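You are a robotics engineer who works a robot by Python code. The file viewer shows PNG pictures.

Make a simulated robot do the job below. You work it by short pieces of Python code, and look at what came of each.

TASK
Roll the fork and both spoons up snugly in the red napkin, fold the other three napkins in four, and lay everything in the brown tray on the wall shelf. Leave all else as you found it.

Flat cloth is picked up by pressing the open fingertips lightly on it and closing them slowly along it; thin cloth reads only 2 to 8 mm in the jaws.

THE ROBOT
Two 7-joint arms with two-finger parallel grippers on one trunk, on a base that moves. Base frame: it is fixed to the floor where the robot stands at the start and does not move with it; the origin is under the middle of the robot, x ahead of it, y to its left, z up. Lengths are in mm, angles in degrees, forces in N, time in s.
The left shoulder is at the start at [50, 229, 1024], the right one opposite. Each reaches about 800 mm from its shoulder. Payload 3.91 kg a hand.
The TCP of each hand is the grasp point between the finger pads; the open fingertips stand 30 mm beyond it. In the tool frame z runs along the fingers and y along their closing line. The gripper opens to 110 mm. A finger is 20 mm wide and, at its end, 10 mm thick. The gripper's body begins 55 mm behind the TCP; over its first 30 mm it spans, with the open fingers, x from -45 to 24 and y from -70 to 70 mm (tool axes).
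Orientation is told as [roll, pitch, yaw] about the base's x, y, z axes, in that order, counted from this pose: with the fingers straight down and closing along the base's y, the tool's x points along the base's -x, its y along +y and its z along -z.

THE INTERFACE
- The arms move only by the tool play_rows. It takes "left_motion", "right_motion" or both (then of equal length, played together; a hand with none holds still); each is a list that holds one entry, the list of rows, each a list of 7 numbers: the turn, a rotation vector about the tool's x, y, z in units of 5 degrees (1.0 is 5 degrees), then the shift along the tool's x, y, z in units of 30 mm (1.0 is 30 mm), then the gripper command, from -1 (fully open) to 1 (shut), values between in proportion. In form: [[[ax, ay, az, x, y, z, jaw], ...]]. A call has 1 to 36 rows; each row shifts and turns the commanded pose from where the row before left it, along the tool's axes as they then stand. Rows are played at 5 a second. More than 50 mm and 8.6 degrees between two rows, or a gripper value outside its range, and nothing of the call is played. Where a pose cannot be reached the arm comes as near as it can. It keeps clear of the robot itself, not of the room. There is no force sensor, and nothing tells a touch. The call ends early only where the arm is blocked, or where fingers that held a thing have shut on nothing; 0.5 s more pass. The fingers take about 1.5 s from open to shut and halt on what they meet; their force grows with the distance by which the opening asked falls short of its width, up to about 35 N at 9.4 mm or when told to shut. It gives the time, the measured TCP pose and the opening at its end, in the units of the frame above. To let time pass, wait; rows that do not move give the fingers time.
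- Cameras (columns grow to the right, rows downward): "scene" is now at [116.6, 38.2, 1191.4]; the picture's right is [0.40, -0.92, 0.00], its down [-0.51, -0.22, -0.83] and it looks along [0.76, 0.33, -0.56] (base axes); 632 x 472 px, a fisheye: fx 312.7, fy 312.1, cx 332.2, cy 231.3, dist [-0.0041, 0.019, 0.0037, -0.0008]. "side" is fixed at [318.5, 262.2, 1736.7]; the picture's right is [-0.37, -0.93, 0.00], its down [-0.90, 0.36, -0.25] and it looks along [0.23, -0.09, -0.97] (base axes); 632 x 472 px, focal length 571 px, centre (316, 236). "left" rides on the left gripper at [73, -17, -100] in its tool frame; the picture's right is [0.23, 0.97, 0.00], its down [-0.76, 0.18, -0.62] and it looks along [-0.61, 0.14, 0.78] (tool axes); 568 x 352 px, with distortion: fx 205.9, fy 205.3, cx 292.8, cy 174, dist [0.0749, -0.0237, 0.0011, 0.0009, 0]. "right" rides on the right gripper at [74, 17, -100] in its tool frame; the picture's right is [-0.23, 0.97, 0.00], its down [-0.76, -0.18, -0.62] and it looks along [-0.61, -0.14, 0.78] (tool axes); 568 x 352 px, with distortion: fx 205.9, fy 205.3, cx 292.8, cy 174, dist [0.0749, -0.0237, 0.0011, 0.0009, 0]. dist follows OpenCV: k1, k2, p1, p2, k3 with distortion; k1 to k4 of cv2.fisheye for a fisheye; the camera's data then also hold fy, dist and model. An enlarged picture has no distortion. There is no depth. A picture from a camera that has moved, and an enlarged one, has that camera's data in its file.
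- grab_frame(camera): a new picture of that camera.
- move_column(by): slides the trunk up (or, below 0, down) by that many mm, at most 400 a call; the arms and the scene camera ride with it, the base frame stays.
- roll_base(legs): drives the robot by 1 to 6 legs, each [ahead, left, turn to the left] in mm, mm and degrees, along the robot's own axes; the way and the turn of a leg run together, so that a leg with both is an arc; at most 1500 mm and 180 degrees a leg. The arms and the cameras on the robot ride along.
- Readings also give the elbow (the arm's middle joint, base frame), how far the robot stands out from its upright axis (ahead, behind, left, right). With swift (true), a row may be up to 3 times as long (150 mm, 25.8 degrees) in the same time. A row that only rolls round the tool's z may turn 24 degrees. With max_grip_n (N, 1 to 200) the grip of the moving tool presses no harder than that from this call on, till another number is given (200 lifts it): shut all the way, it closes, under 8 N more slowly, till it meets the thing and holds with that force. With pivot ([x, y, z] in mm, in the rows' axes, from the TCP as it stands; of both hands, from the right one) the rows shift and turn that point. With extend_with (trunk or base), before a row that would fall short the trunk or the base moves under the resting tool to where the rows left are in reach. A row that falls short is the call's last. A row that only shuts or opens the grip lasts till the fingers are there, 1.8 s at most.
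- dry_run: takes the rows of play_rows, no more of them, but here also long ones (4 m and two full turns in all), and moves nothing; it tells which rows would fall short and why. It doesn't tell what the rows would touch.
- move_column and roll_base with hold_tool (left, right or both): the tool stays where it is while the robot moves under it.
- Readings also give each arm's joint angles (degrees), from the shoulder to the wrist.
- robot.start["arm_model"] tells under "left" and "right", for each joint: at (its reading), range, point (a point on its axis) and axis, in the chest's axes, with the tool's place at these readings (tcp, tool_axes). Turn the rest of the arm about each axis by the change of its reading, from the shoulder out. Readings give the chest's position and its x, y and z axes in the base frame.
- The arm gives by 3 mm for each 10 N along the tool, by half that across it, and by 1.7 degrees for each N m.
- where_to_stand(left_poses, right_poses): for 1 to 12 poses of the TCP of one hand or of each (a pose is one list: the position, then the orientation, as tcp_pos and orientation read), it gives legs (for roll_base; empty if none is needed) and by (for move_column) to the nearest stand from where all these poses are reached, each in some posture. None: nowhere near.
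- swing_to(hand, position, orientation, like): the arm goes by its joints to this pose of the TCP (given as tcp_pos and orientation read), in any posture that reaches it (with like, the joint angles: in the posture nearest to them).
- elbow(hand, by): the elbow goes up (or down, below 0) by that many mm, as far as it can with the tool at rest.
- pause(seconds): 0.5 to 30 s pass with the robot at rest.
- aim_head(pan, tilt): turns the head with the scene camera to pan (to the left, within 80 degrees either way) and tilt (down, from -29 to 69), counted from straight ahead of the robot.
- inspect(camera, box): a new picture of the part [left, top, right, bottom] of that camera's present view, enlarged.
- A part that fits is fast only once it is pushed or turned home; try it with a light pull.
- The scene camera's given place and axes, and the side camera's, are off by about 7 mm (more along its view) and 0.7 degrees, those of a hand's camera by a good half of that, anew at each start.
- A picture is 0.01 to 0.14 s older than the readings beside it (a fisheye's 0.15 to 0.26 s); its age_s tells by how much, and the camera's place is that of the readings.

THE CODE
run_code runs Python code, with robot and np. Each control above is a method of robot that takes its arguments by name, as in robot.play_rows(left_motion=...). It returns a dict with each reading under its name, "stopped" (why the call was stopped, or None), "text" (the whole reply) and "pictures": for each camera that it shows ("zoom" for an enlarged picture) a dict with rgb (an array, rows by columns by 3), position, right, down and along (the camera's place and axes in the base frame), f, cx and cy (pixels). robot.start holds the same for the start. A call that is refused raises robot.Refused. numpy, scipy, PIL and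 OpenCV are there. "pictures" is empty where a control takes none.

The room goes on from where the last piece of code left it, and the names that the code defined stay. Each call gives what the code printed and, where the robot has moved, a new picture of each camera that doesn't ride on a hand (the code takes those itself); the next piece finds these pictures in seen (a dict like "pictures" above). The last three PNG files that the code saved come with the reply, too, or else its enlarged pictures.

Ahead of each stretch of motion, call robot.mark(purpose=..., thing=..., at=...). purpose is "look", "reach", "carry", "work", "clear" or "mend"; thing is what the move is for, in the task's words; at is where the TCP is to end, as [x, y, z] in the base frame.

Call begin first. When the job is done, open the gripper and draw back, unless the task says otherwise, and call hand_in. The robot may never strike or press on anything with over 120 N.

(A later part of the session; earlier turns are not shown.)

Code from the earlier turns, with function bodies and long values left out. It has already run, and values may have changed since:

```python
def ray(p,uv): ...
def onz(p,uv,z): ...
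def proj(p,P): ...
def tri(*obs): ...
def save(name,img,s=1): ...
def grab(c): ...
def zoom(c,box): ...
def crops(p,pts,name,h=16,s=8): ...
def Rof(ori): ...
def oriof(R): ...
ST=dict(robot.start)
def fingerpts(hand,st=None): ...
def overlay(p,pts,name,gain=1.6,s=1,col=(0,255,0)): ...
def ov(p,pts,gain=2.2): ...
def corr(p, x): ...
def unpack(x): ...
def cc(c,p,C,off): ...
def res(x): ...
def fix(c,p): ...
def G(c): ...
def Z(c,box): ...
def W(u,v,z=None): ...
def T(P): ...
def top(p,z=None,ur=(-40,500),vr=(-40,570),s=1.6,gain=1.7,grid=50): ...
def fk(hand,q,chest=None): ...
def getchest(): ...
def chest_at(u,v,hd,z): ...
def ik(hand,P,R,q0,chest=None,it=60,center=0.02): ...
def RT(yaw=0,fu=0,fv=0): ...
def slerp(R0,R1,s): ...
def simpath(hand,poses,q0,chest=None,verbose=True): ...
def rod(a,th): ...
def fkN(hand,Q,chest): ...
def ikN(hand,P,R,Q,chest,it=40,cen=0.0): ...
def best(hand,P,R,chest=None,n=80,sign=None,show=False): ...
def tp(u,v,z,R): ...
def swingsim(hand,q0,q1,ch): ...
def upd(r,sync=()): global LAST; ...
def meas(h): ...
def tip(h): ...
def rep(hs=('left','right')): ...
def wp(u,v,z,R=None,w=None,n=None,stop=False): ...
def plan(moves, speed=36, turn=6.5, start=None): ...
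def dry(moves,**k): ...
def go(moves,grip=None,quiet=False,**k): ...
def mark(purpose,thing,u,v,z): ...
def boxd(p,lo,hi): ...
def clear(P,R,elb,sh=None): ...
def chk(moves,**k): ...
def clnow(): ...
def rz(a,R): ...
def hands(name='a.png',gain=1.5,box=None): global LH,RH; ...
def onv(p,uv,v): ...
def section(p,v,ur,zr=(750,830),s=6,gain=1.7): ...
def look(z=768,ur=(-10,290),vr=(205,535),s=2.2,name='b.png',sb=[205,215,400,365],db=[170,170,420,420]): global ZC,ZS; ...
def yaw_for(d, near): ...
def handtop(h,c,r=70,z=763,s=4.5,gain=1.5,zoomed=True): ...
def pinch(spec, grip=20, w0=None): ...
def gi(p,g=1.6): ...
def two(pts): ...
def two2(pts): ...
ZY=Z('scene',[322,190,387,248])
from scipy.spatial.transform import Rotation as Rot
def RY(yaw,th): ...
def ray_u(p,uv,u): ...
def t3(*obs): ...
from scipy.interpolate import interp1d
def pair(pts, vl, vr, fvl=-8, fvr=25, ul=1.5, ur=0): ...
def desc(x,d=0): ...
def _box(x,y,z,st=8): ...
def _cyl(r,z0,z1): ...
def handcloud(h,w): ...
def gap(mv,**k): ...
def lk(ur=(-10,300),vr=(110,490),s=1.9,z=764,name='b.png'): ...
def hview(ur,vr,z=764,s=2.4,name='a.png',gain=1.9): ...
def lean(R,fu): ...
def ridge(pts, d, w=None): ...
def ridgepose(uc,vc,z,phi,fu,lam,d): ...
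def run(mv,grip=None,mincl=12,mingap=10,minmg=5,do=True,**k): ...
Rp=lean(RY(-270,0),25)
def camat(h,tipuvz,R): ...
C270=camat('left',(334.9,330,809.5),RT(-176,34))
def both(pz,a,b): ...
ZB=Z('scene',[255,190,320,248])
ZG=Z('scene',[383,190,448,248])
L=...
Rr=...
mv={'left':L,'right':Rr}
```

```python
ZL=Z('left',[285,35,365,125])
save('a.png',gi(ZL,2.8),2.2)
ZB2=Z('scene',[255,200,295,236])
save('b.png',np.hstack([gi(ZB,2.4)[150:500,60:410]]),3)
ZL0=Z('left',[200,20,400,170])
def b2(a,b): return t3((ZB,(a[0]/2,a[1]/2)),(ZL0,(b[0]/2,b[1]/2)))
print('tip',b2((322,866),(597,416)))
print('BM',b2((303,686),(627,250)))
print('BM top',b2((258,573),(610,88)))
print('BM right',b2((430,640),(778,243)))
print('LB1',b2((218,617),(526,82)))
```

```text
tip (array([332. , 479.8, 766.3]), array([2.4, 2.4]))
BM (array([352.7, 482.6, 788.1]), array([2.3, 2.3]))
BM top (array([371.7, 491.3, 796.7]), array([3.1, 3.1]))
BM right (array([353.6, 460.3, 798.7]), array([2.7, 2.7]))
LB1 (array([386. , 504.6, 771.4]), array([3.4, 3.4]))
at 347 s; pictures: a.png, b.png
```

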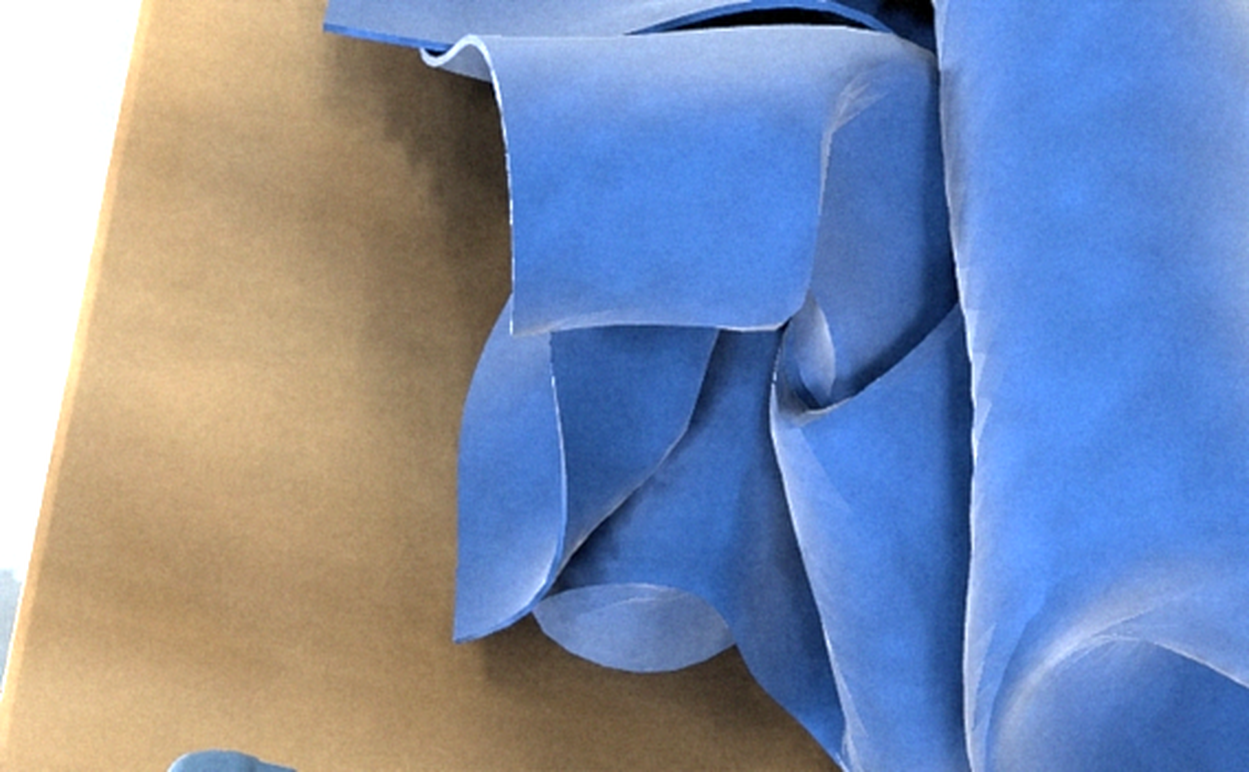

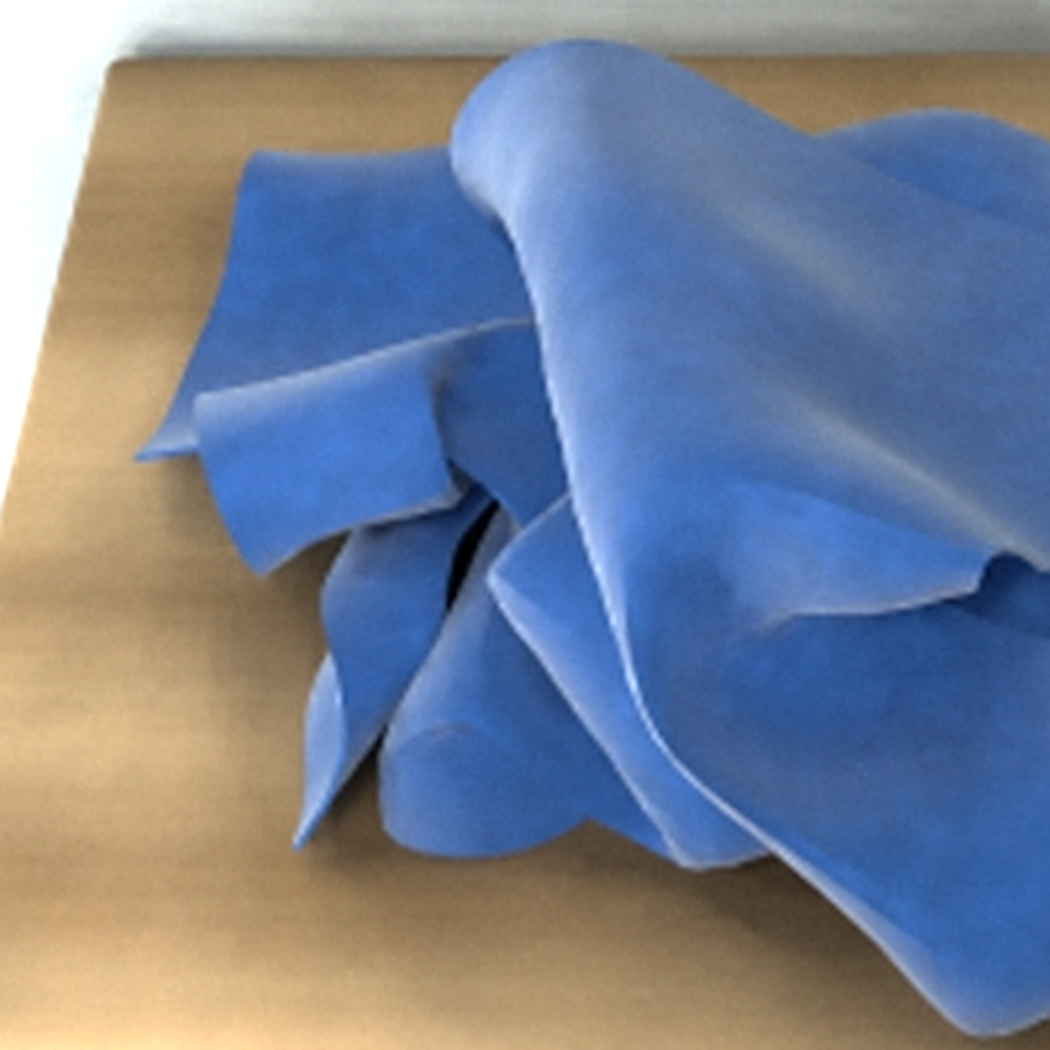

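```python
def AZ(al,ln,yaw0=-90): return Rot.from_euler('z',al,degrees=True).as_matrix()@lean(RT(yaw0),ln)
R4=AZ(-32,58)
mark('reach','blue napkin',328,499,795)
mv={'left':[wp(328,499,795,R4,30,None,True)]}
if run(mv,turn=8):
    ZL=Z('left',[220,60,400,200])
    save('a.png',gi(ZL,2.6),2.2)
    hands('h.png',gain=1.8)
```

```text
hand gap [192, 197, 203, 211, 222, 233, 246, 258, 268, 277, 284, 288, 289]
left min shelf clearance 98 at row 0 of 13 end 193 margin 29 err 0.0 q [ 52.  44. -86.  75.  31.  -5. -52.] elb [ -54.  734. 1060.]
13 rows; every row is in reach
left tip [327.2 500.  796.3] meas-cmd [-0.8  1.   1.3] dR 0.2 w 30.7 q [ 52.  44. -86.  76.  30.  -5. -51.] elb [ -54.  736. 1061.]
t 350.4 stopped None chest [-289.   303.1 1205.2]
at 350 s; pictures: scene, side, a.png, h.png
```

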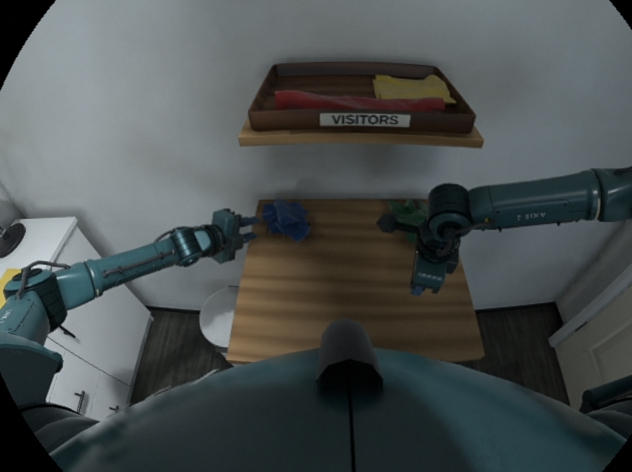

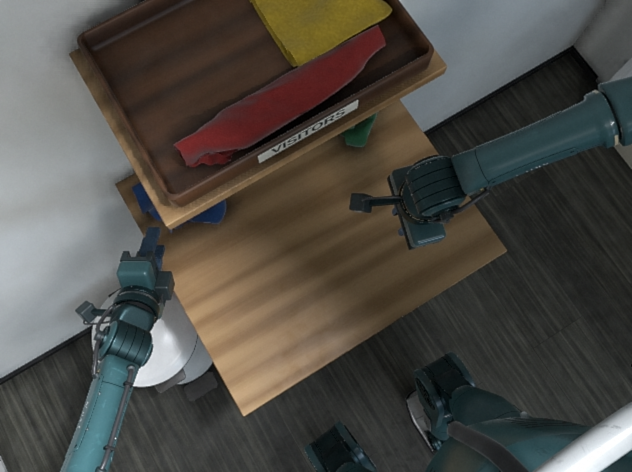

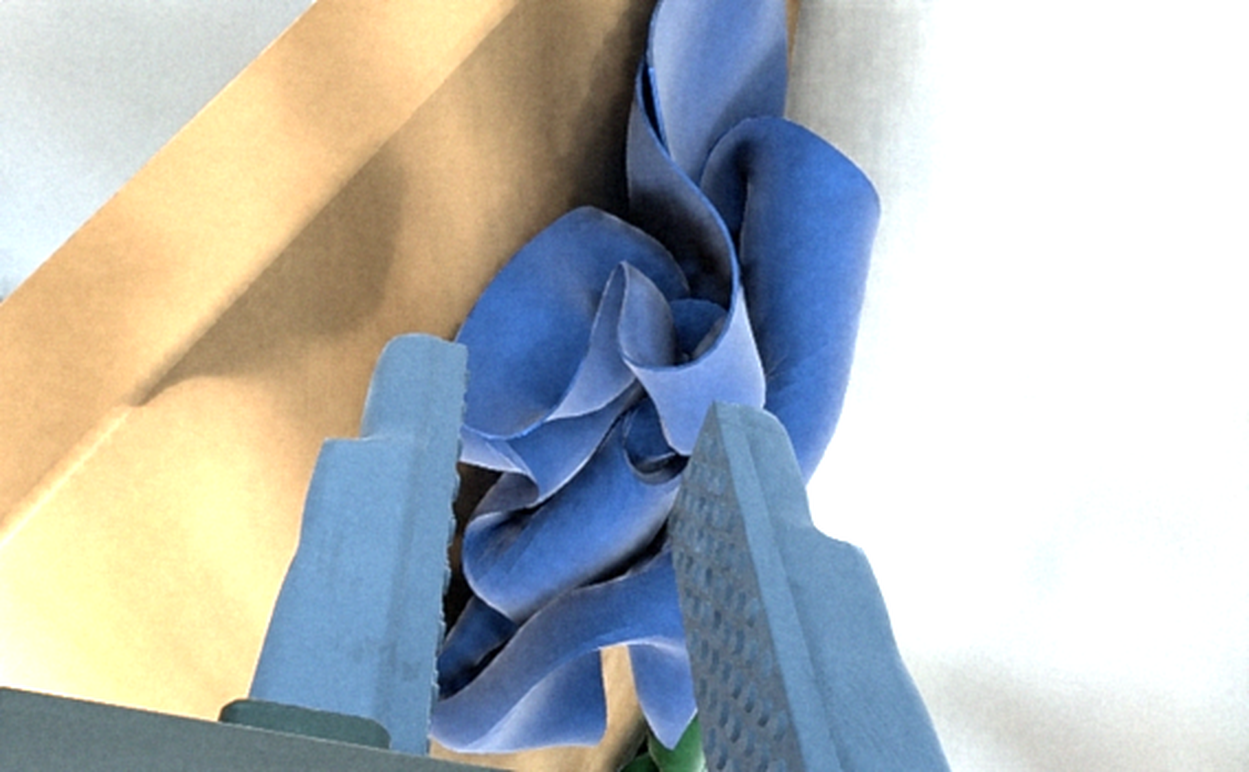

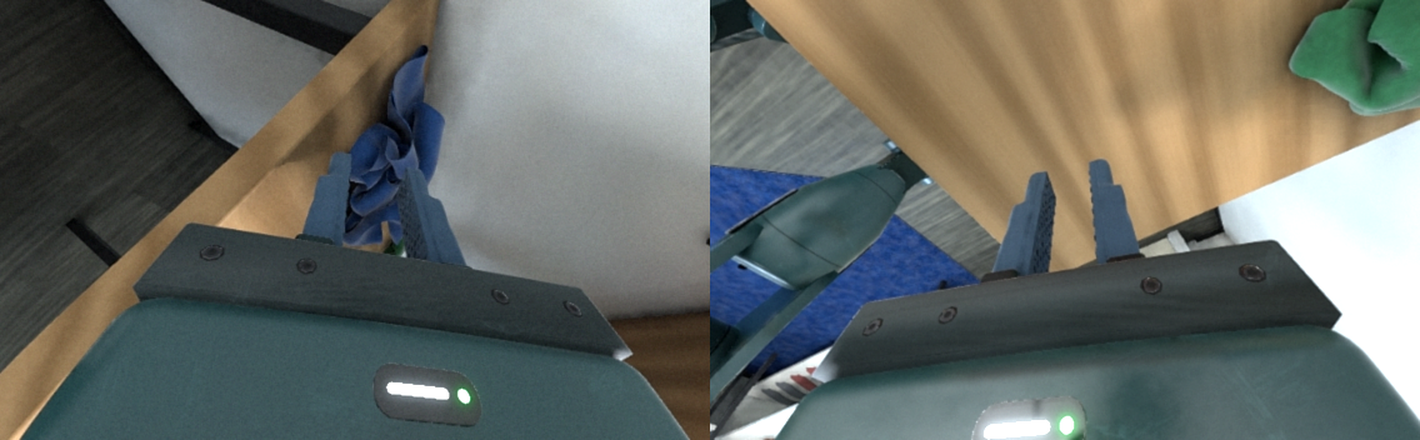

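```python
s=2.2
def b3(a,b): return t3((ZL0,(a[0]/2,a[1]/2)),(ZL,(b[0]/s,b[1]/s)))
print('BM',b3((627,250),(625,360)),t3((ZB,(303/2,686/2)),(ZL,(625/s,360/s))))
print('BM front end',b3((778,243),(683,455)))
print('crest',b3((610,88),(737,280)))
def curve_match(p1,pts1,p2,pts2):
    c2=interp1d(np.arange(len(pts2)),np.array(pts2,float),axis=0)(np.linspace(0,len(pts2)-1,200))
    for a in pts1:
        b=min((tri((p1,a),(p2,q)) for q in c2),key=lambda r:np.max(r[1])); print('   ',np.round(T(b[0]),1),np.round(b[1][0],1))
print('edge A'); curve_match(ZL0,[(x/2,y/2) for x,y in [(648,385),(660,345),(657,300),(650,255)]],ZL,[(x/s,y/s) for x,y in [(465,430),(510,437),(550,418),(580,370),(605,295),(622,263)]])
print('edge B'); curve_match(ZL0,[(x/2,y/2) for x,y in [(665,368),(700,330),(728,290),(737,255)]],ZL,[(x/s,y/s) for x,y in [(465,462),(520,475),(538,500),(590,460),(635,395)]])
```

```text
BM (array([353.9, 480.9, 788.2]), array([0.8, 0.8])) (array([350.6, 483.7, 788.7]), array([0.7, 0.7]))
BM front end (array([356.3, 458.2, 797.8]), array([0.5, 0.5]))
crest (array([371.2, 489.1, 798.8]), array([2.2, 2.2]))
edge A
    [337.7 471.3 776.5] 0.0
    [344.1 471.  779.4] 0.0
    [351.9 472.9 779.4] 0.0
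    [360.5 475.3 777.5] 0.1
edge B
    [336.4 471.2 788.6] 0.0
    [344.7 466.2 787.5] 0.0
    [353.6 462.1 785.7] 0.0
    [360.2 461.4 785.2] 0.1
at 350 s; pictures: none, as the robot has not moved
```

```python
mark('reach','blue napkin',367,472,793)
mv={'left':[wp(345,486,792.5,R4,30,2),wp(367,472.3,792.5,R4,30,3,True)]}
if run(mv):
    save('a.png',gi(Z('left',[220,60,400,200]),2.6),2.2)
```

```text
hand gap [286, 283, 280, 278, 277]
left min shelf clearance 176 at row 4 of 5 end 176 margin 53 err 0.0 q [ 59.  35. -94.  64.  35.  -2. -49.] elb [ -15.  696. 1066.]
5 rows; every row is in reach
left tip [366.5 473.2 794.5] meas-cmd [-0.5  0.8  2. ] dR 0.4 w 29.6 q [ 59.  36. -94.  65.  34.  -2. -49.] elb [ -15.  697. 1067.]
t 352.4 stopped None chest [-289.   303.1 1205.2]
at 352 s; pictures: scene, side, a.png
```

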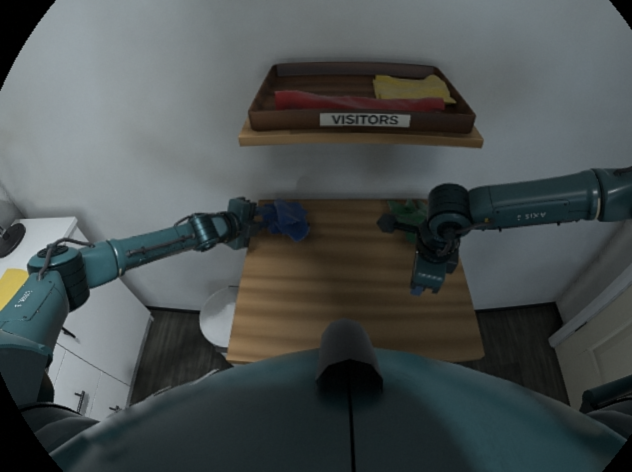

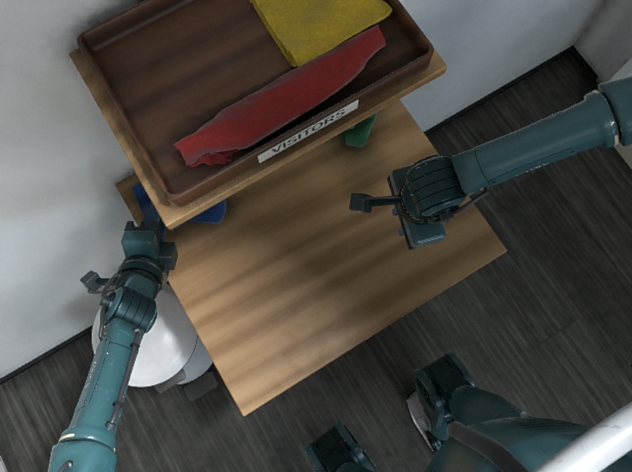

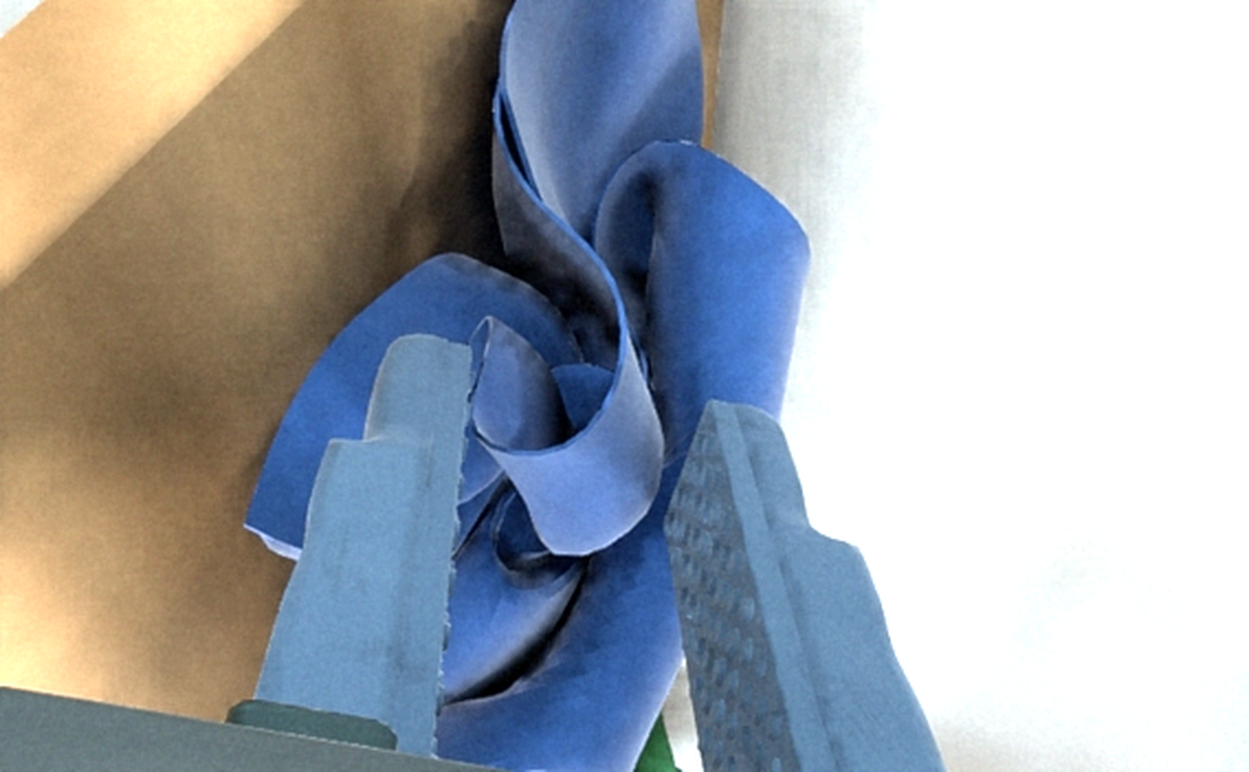

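```python
mv={'left':[wp(368.5,471.3,791.5,R4,12,3),wp(369,471,791,R4,0,2,True)]}
go(mv,grip=22)
save('a.png',gi(Z('left',[220,60,400,200]),2.6),2.2)
```

```text
left tip [368.2 472.3 792.1] meas-cmd [-0.8  1.2  1.2] dR 0.4 w 2.3 q [ 59.  35. -94.  64.  34.  -2. -49.] elb [ -14.  695. 1066.]
t 355.1 stopped None chest [-289.   303.1 1205.2]
at 355 s; pictures: scene, side, a.png
```

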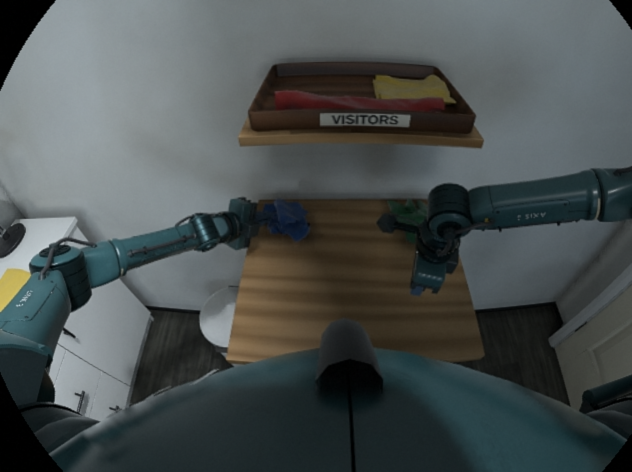

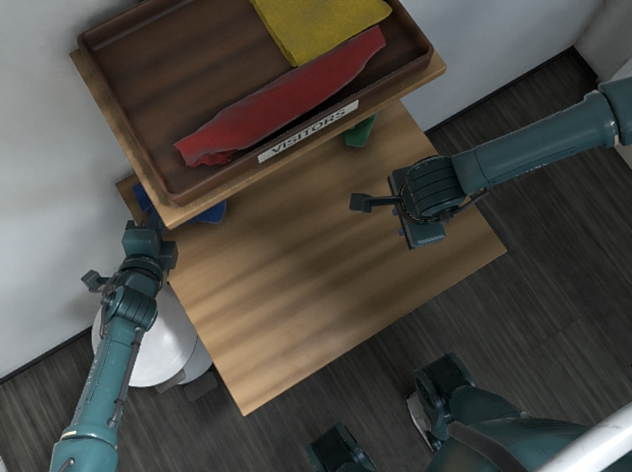

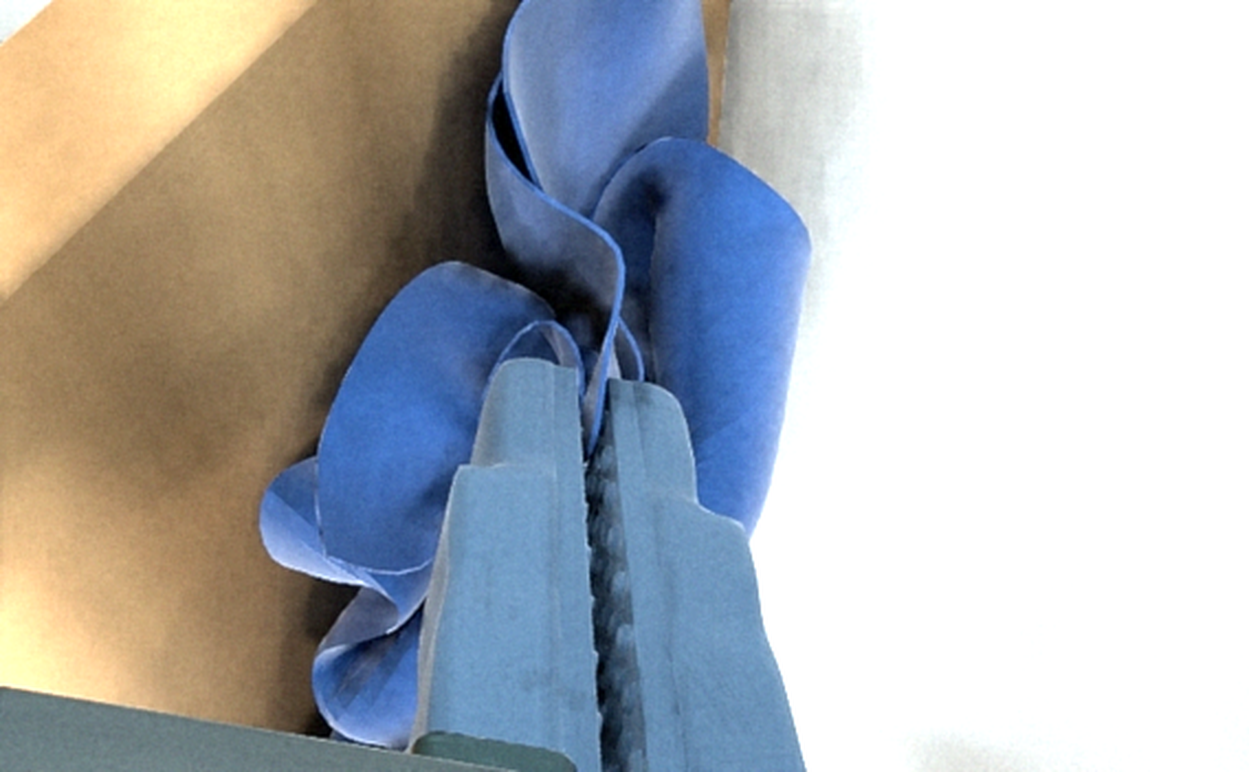

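```python
mark('work','blue napkin',75,445,835)
mv={'left':[wp(335,480,815,AZ(-30,52),None,2),wp(215,465,830,AZ(-24,32),None,5),wp(75,445,835,AZ(-22,12),None,5,True)]}
if run(mv,grip=25):
    look(ur=(40,460),vr=(150,530),s=1.8,sb=[120,120,400,400],db=[230,180,420,350])
    save('a.png',gi(Z('left',[220,20,520,200]),2.4),2.2)
```

```text
hand gap [270, 260, 248, 234, 220, 206, 194, 184, 175, 165, 160, 159]
left min shelf clearance 97 at row 6 of 12 end 137 margin 20 err 0.0 q [ 68.  47. -98. 124.  52. -73. -29.] elb [ -34.  748. 1117.]
12 rows; every row is in reach
left tip [ 73.6 445.5 836.9] meas-cmd [-1.4  0.4  1.9] dR 0.3 w 2.3 q [ 68.  47. -98. 125.  52. -73. -28.] elb [ -33.  747. 1118.]
t 357.9 stopped None chest [-288.8  303.3 1205.4]
at 358 s; pictures: scene, side, b.png, a.png
```

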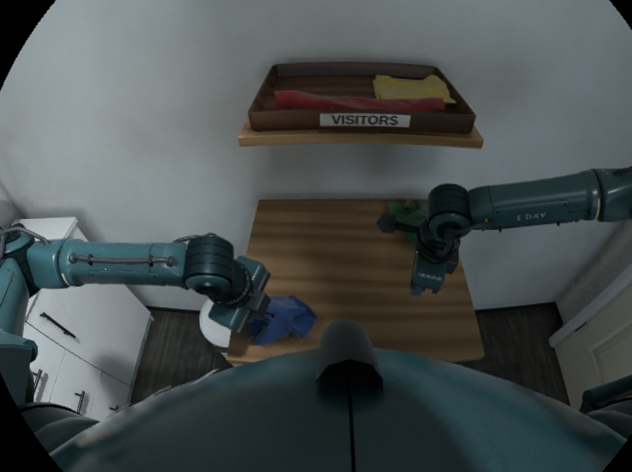

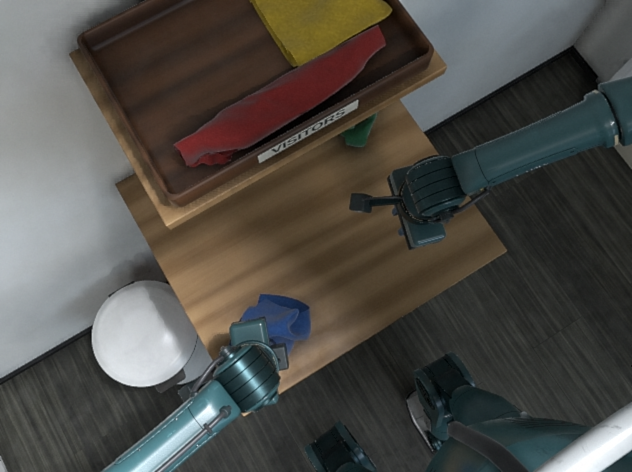

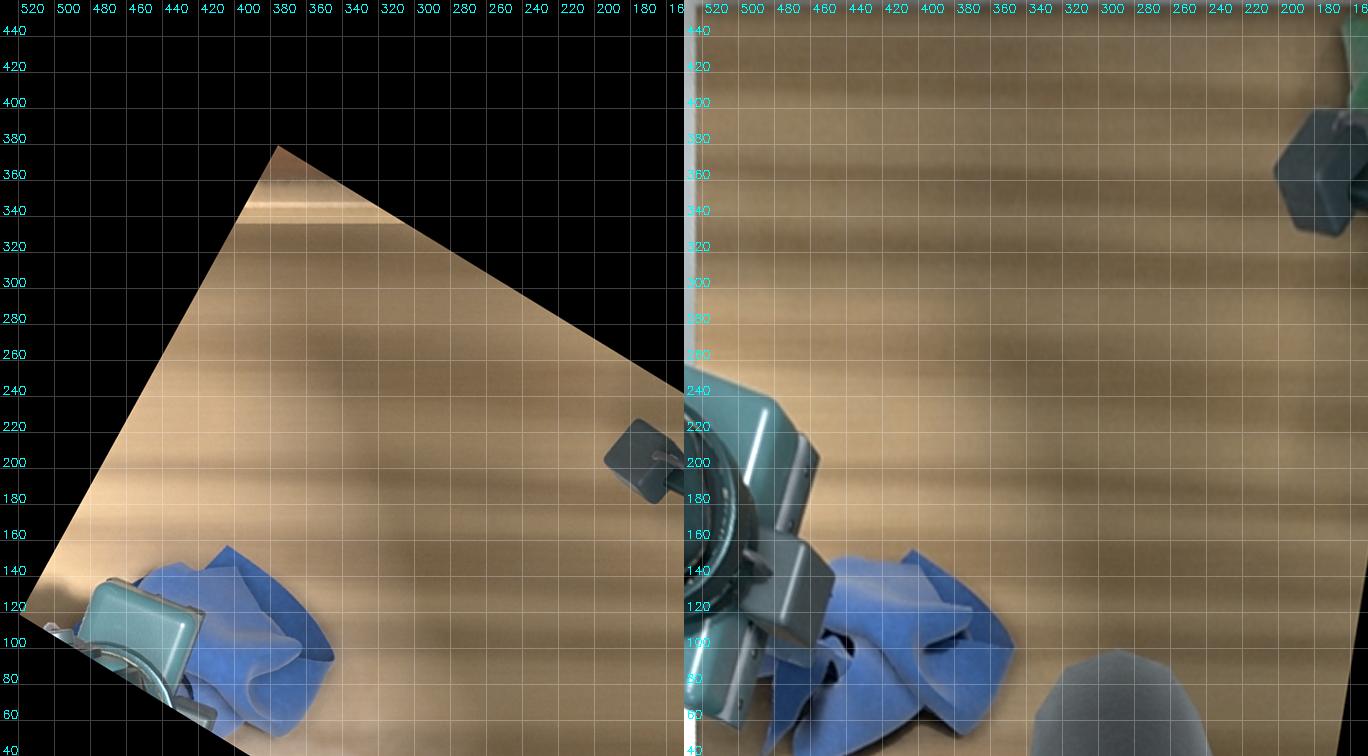

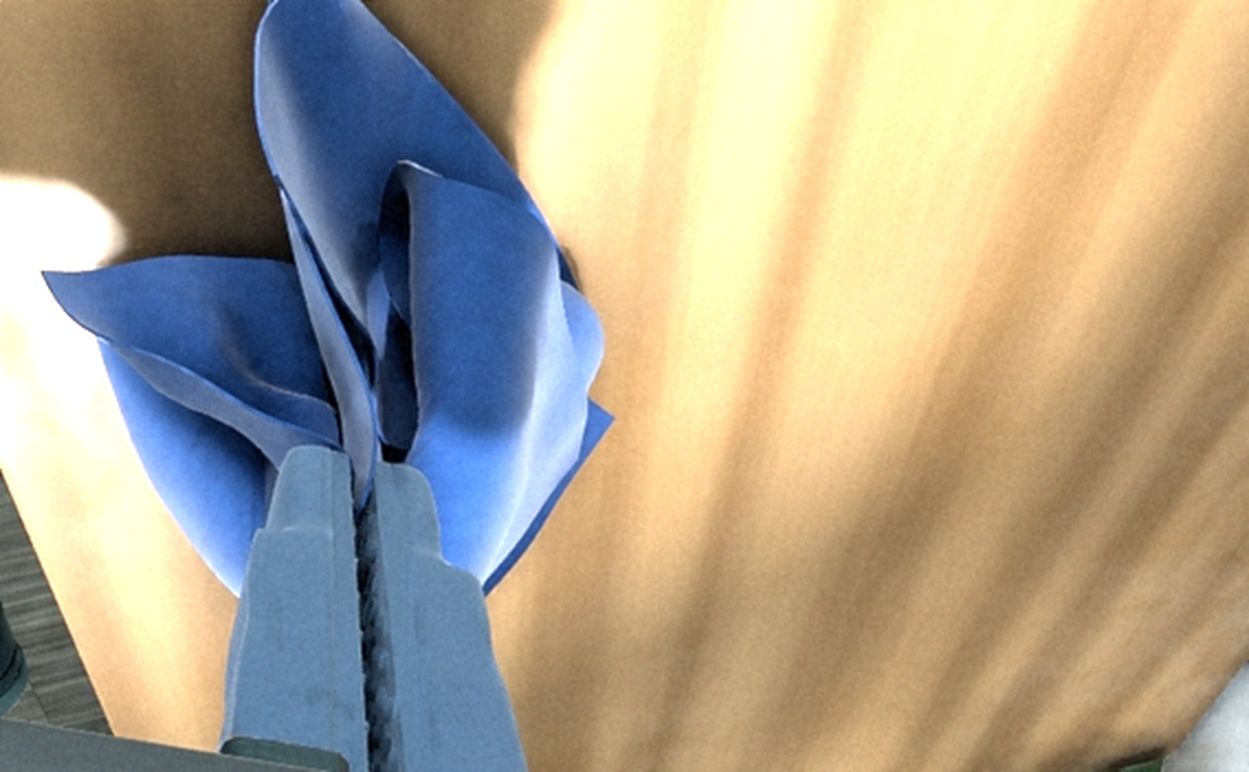

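```python
mark('work','blue napkin',95,370,1040)
mv={'left':[wp(85,425,930,AZ(-12,6),None,3),wp(95,370,1040,RT(-90,2),None,4,True)]}
if run(mv,grip=25):
    ZC=Z('scene',[215,160,415,360])
    save('a.png',gi(ZC,2.2),1.8)
    hands('h.png',gain=1.8)
```

```text
hand gap [151, 144, 137, 127, 126, 121, 117]
left min shelf clearance 45 at row 5 of 7 end 46 margin 16 err 0.0 q [ 91.  28. -81. 113.  93. -99.  -5.] elb [  42.  664. 1213.]
7 rows; every row is in reach
left tip [  94.7  369.4 1042. ] meas-cmd [-0.2 -0.8  2. ] dR 0.4 w 2.3 q [  90.   28.  -79.  113.   92. -100.   -5.] elb [  43.  661. 1209.]
t 359.9 stopped None chest [-288.7  303.2 1204.9]
at 361 s; pictures: scene, side, a.png, h.png
```

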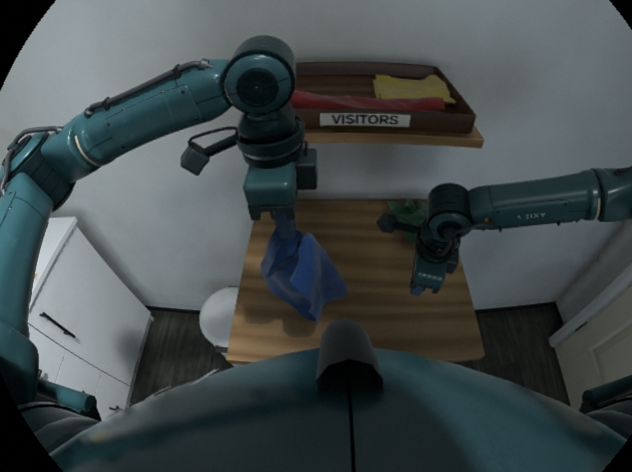

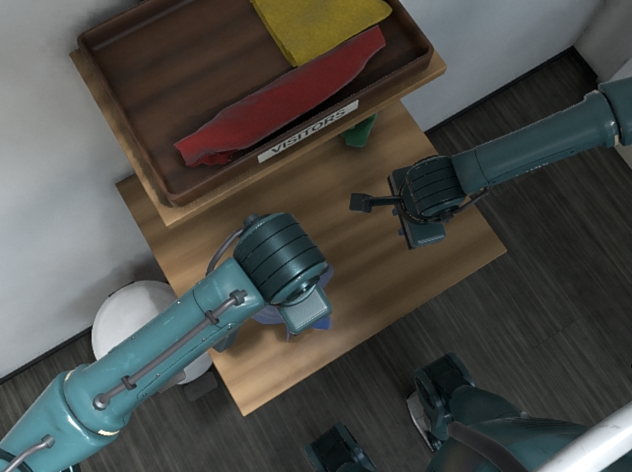

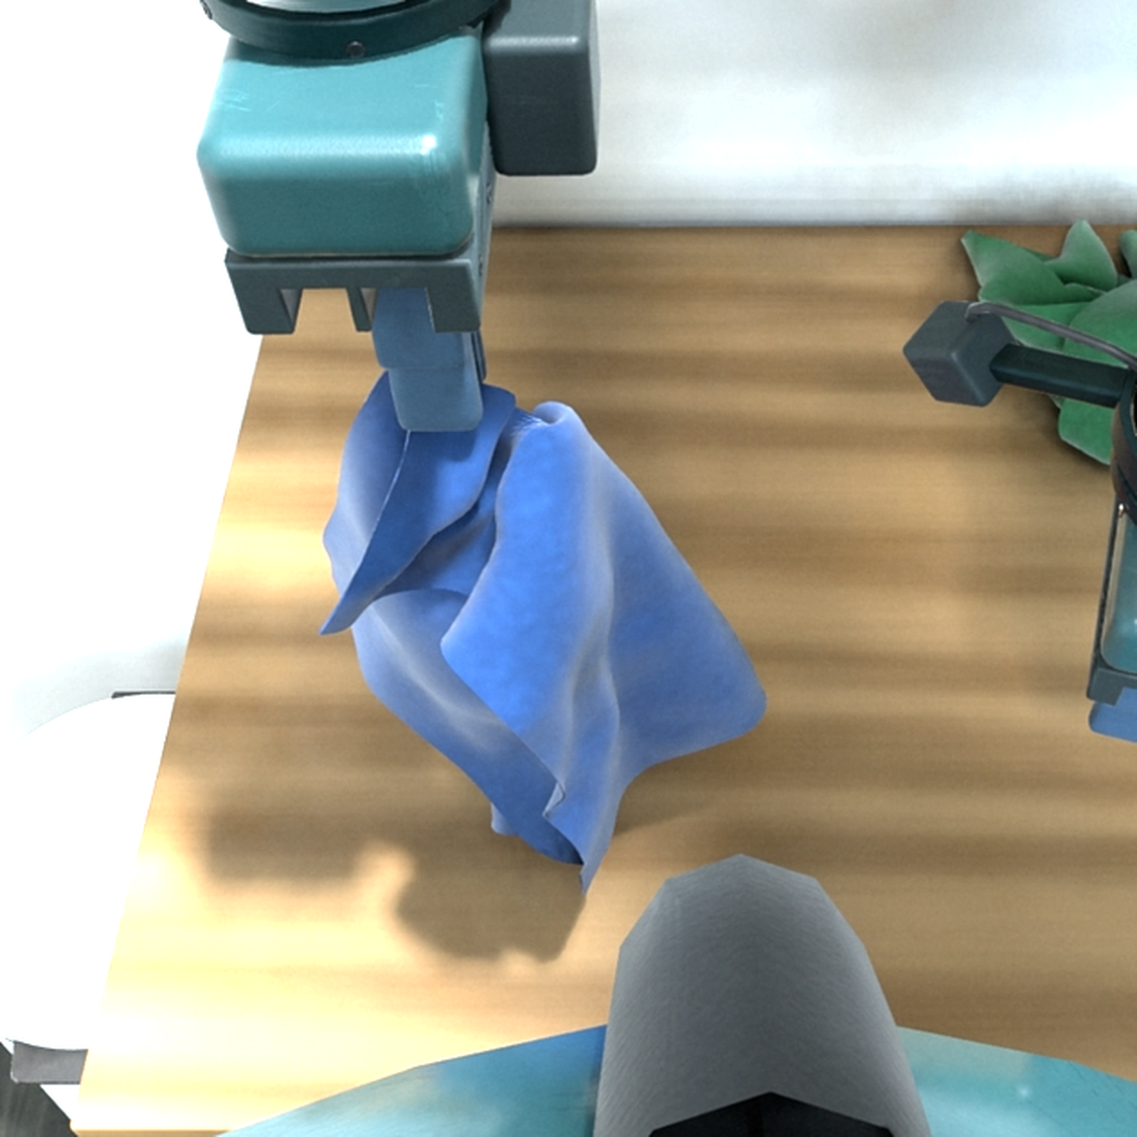

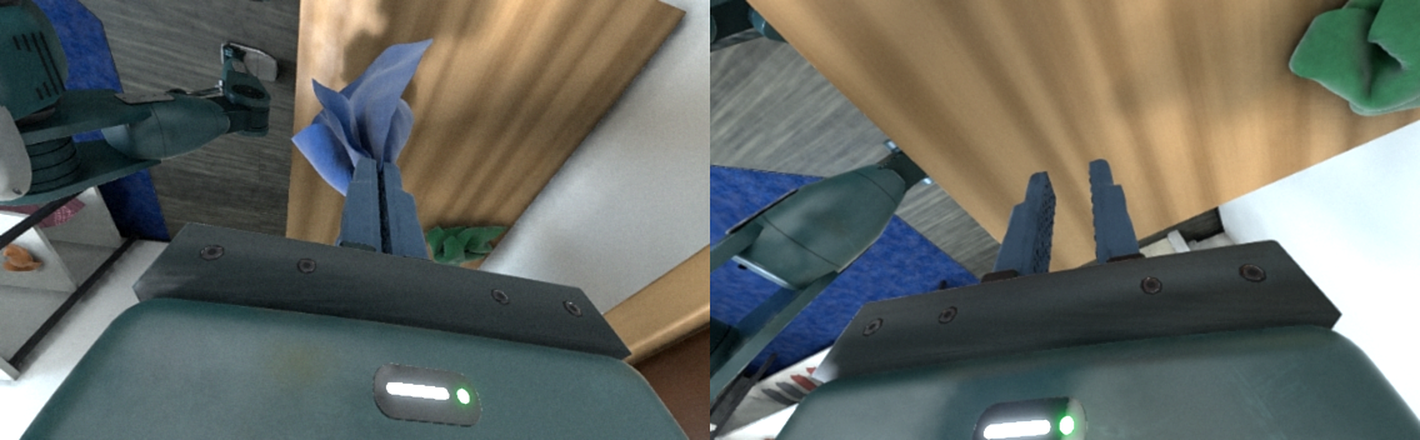

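```python
save('a.png',gi(Z('scene',[262,220,330,285]),2.4),2)
save('b.png',gi(Z('left',[220,20,380,180]),2.2),2.2)
print(ST.get('left_gripper_width'))
```

```text
2.3
at 363 s; pictures: a.png, b.png
```

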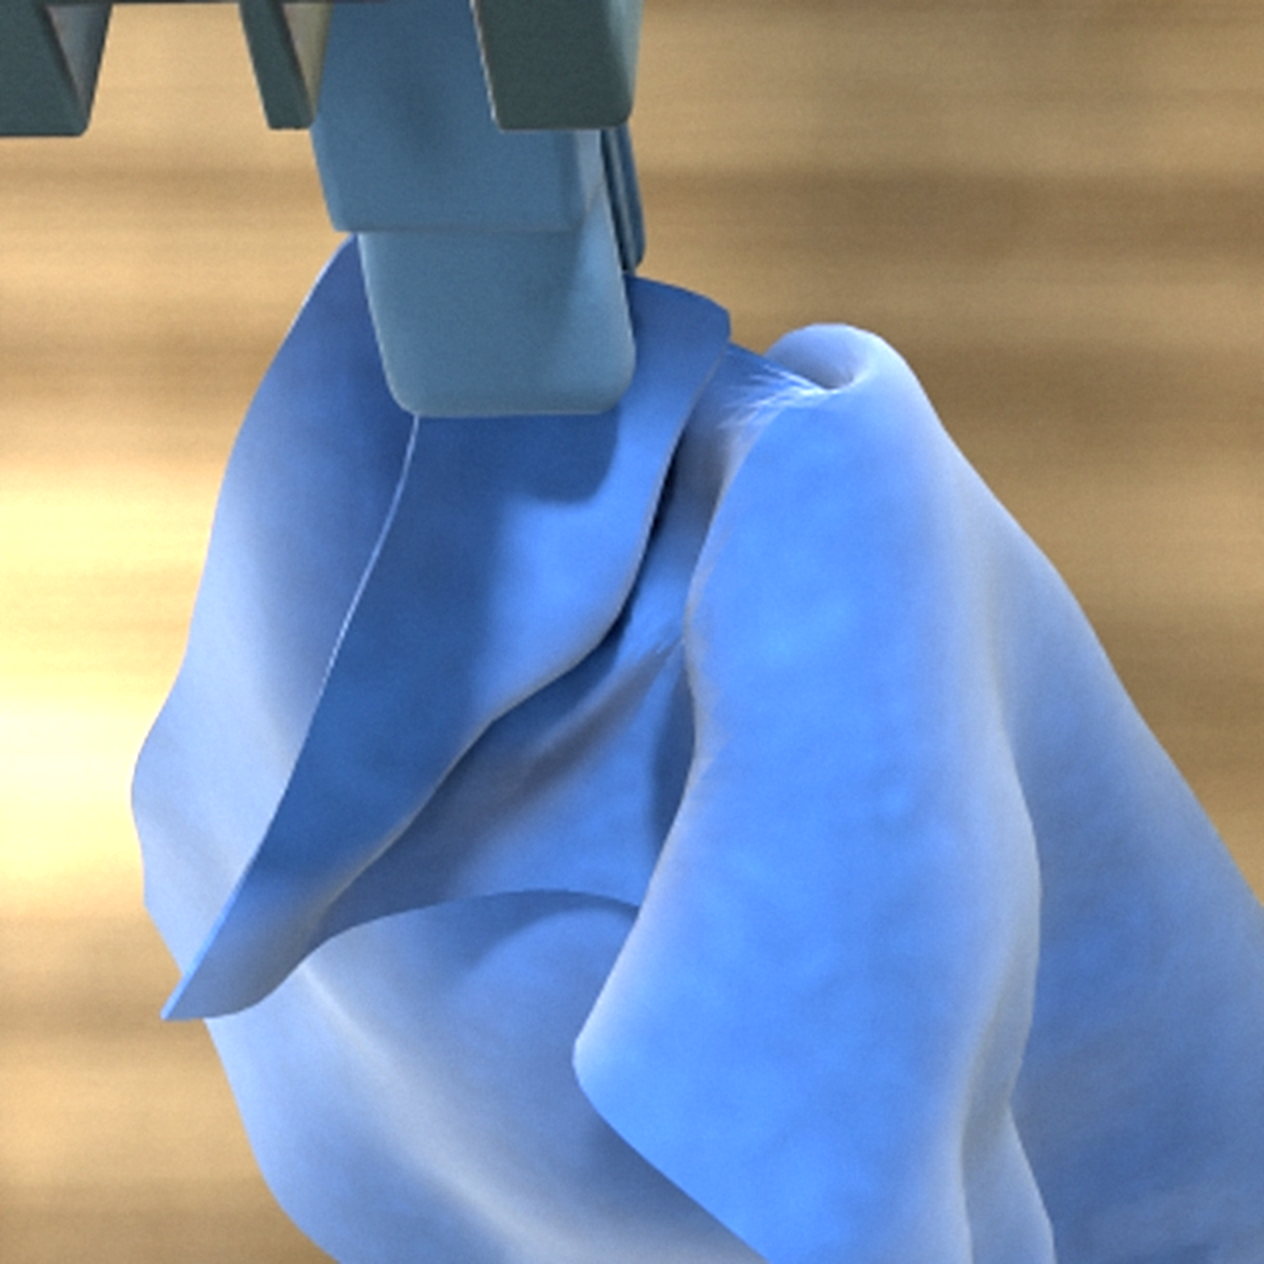

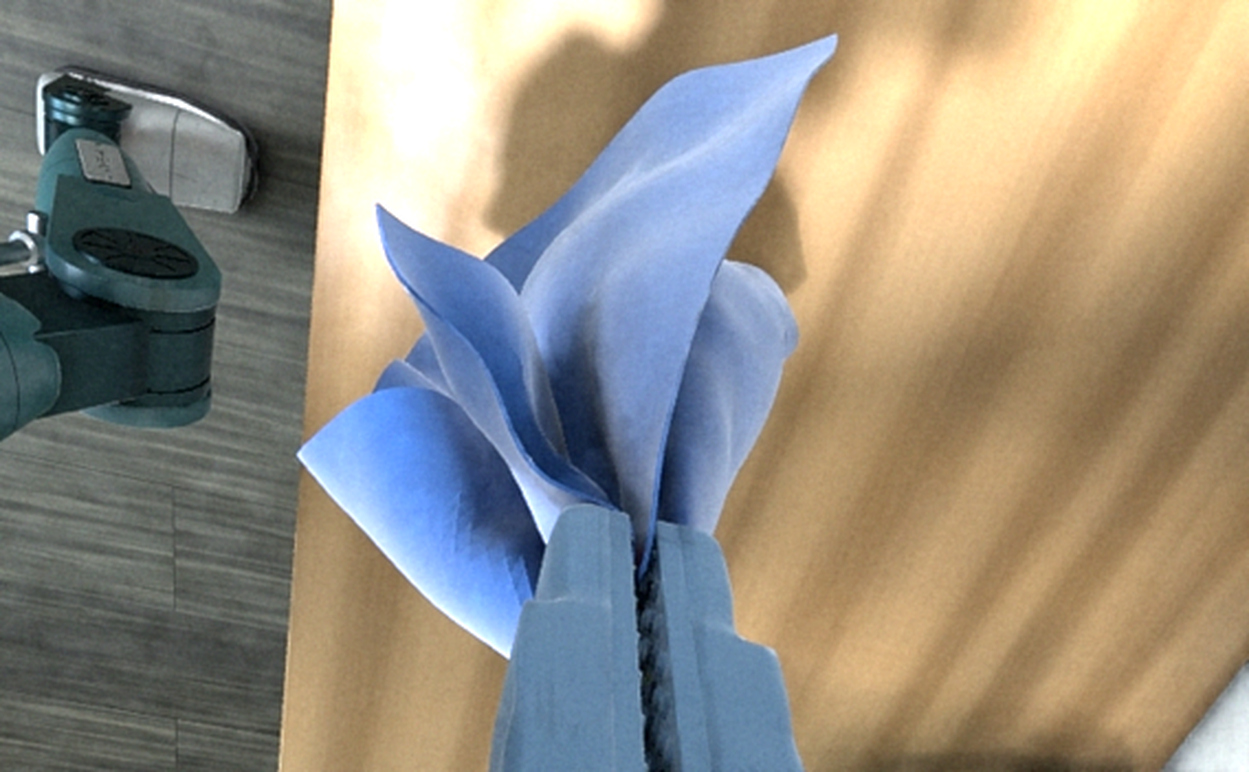

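```python
ZC=Z('scene',[270,250,360,335]); ZS=Z('side',[245,280,345,355])
save('a.png',gi(ZC,2.4),1.7); save('b.png',gi(ZS,2.2),1.7)
save('c.png',gi(G('right'),1.6),2)
```

```text
at 363 s; pictures: a.png, b.png, c.png
```

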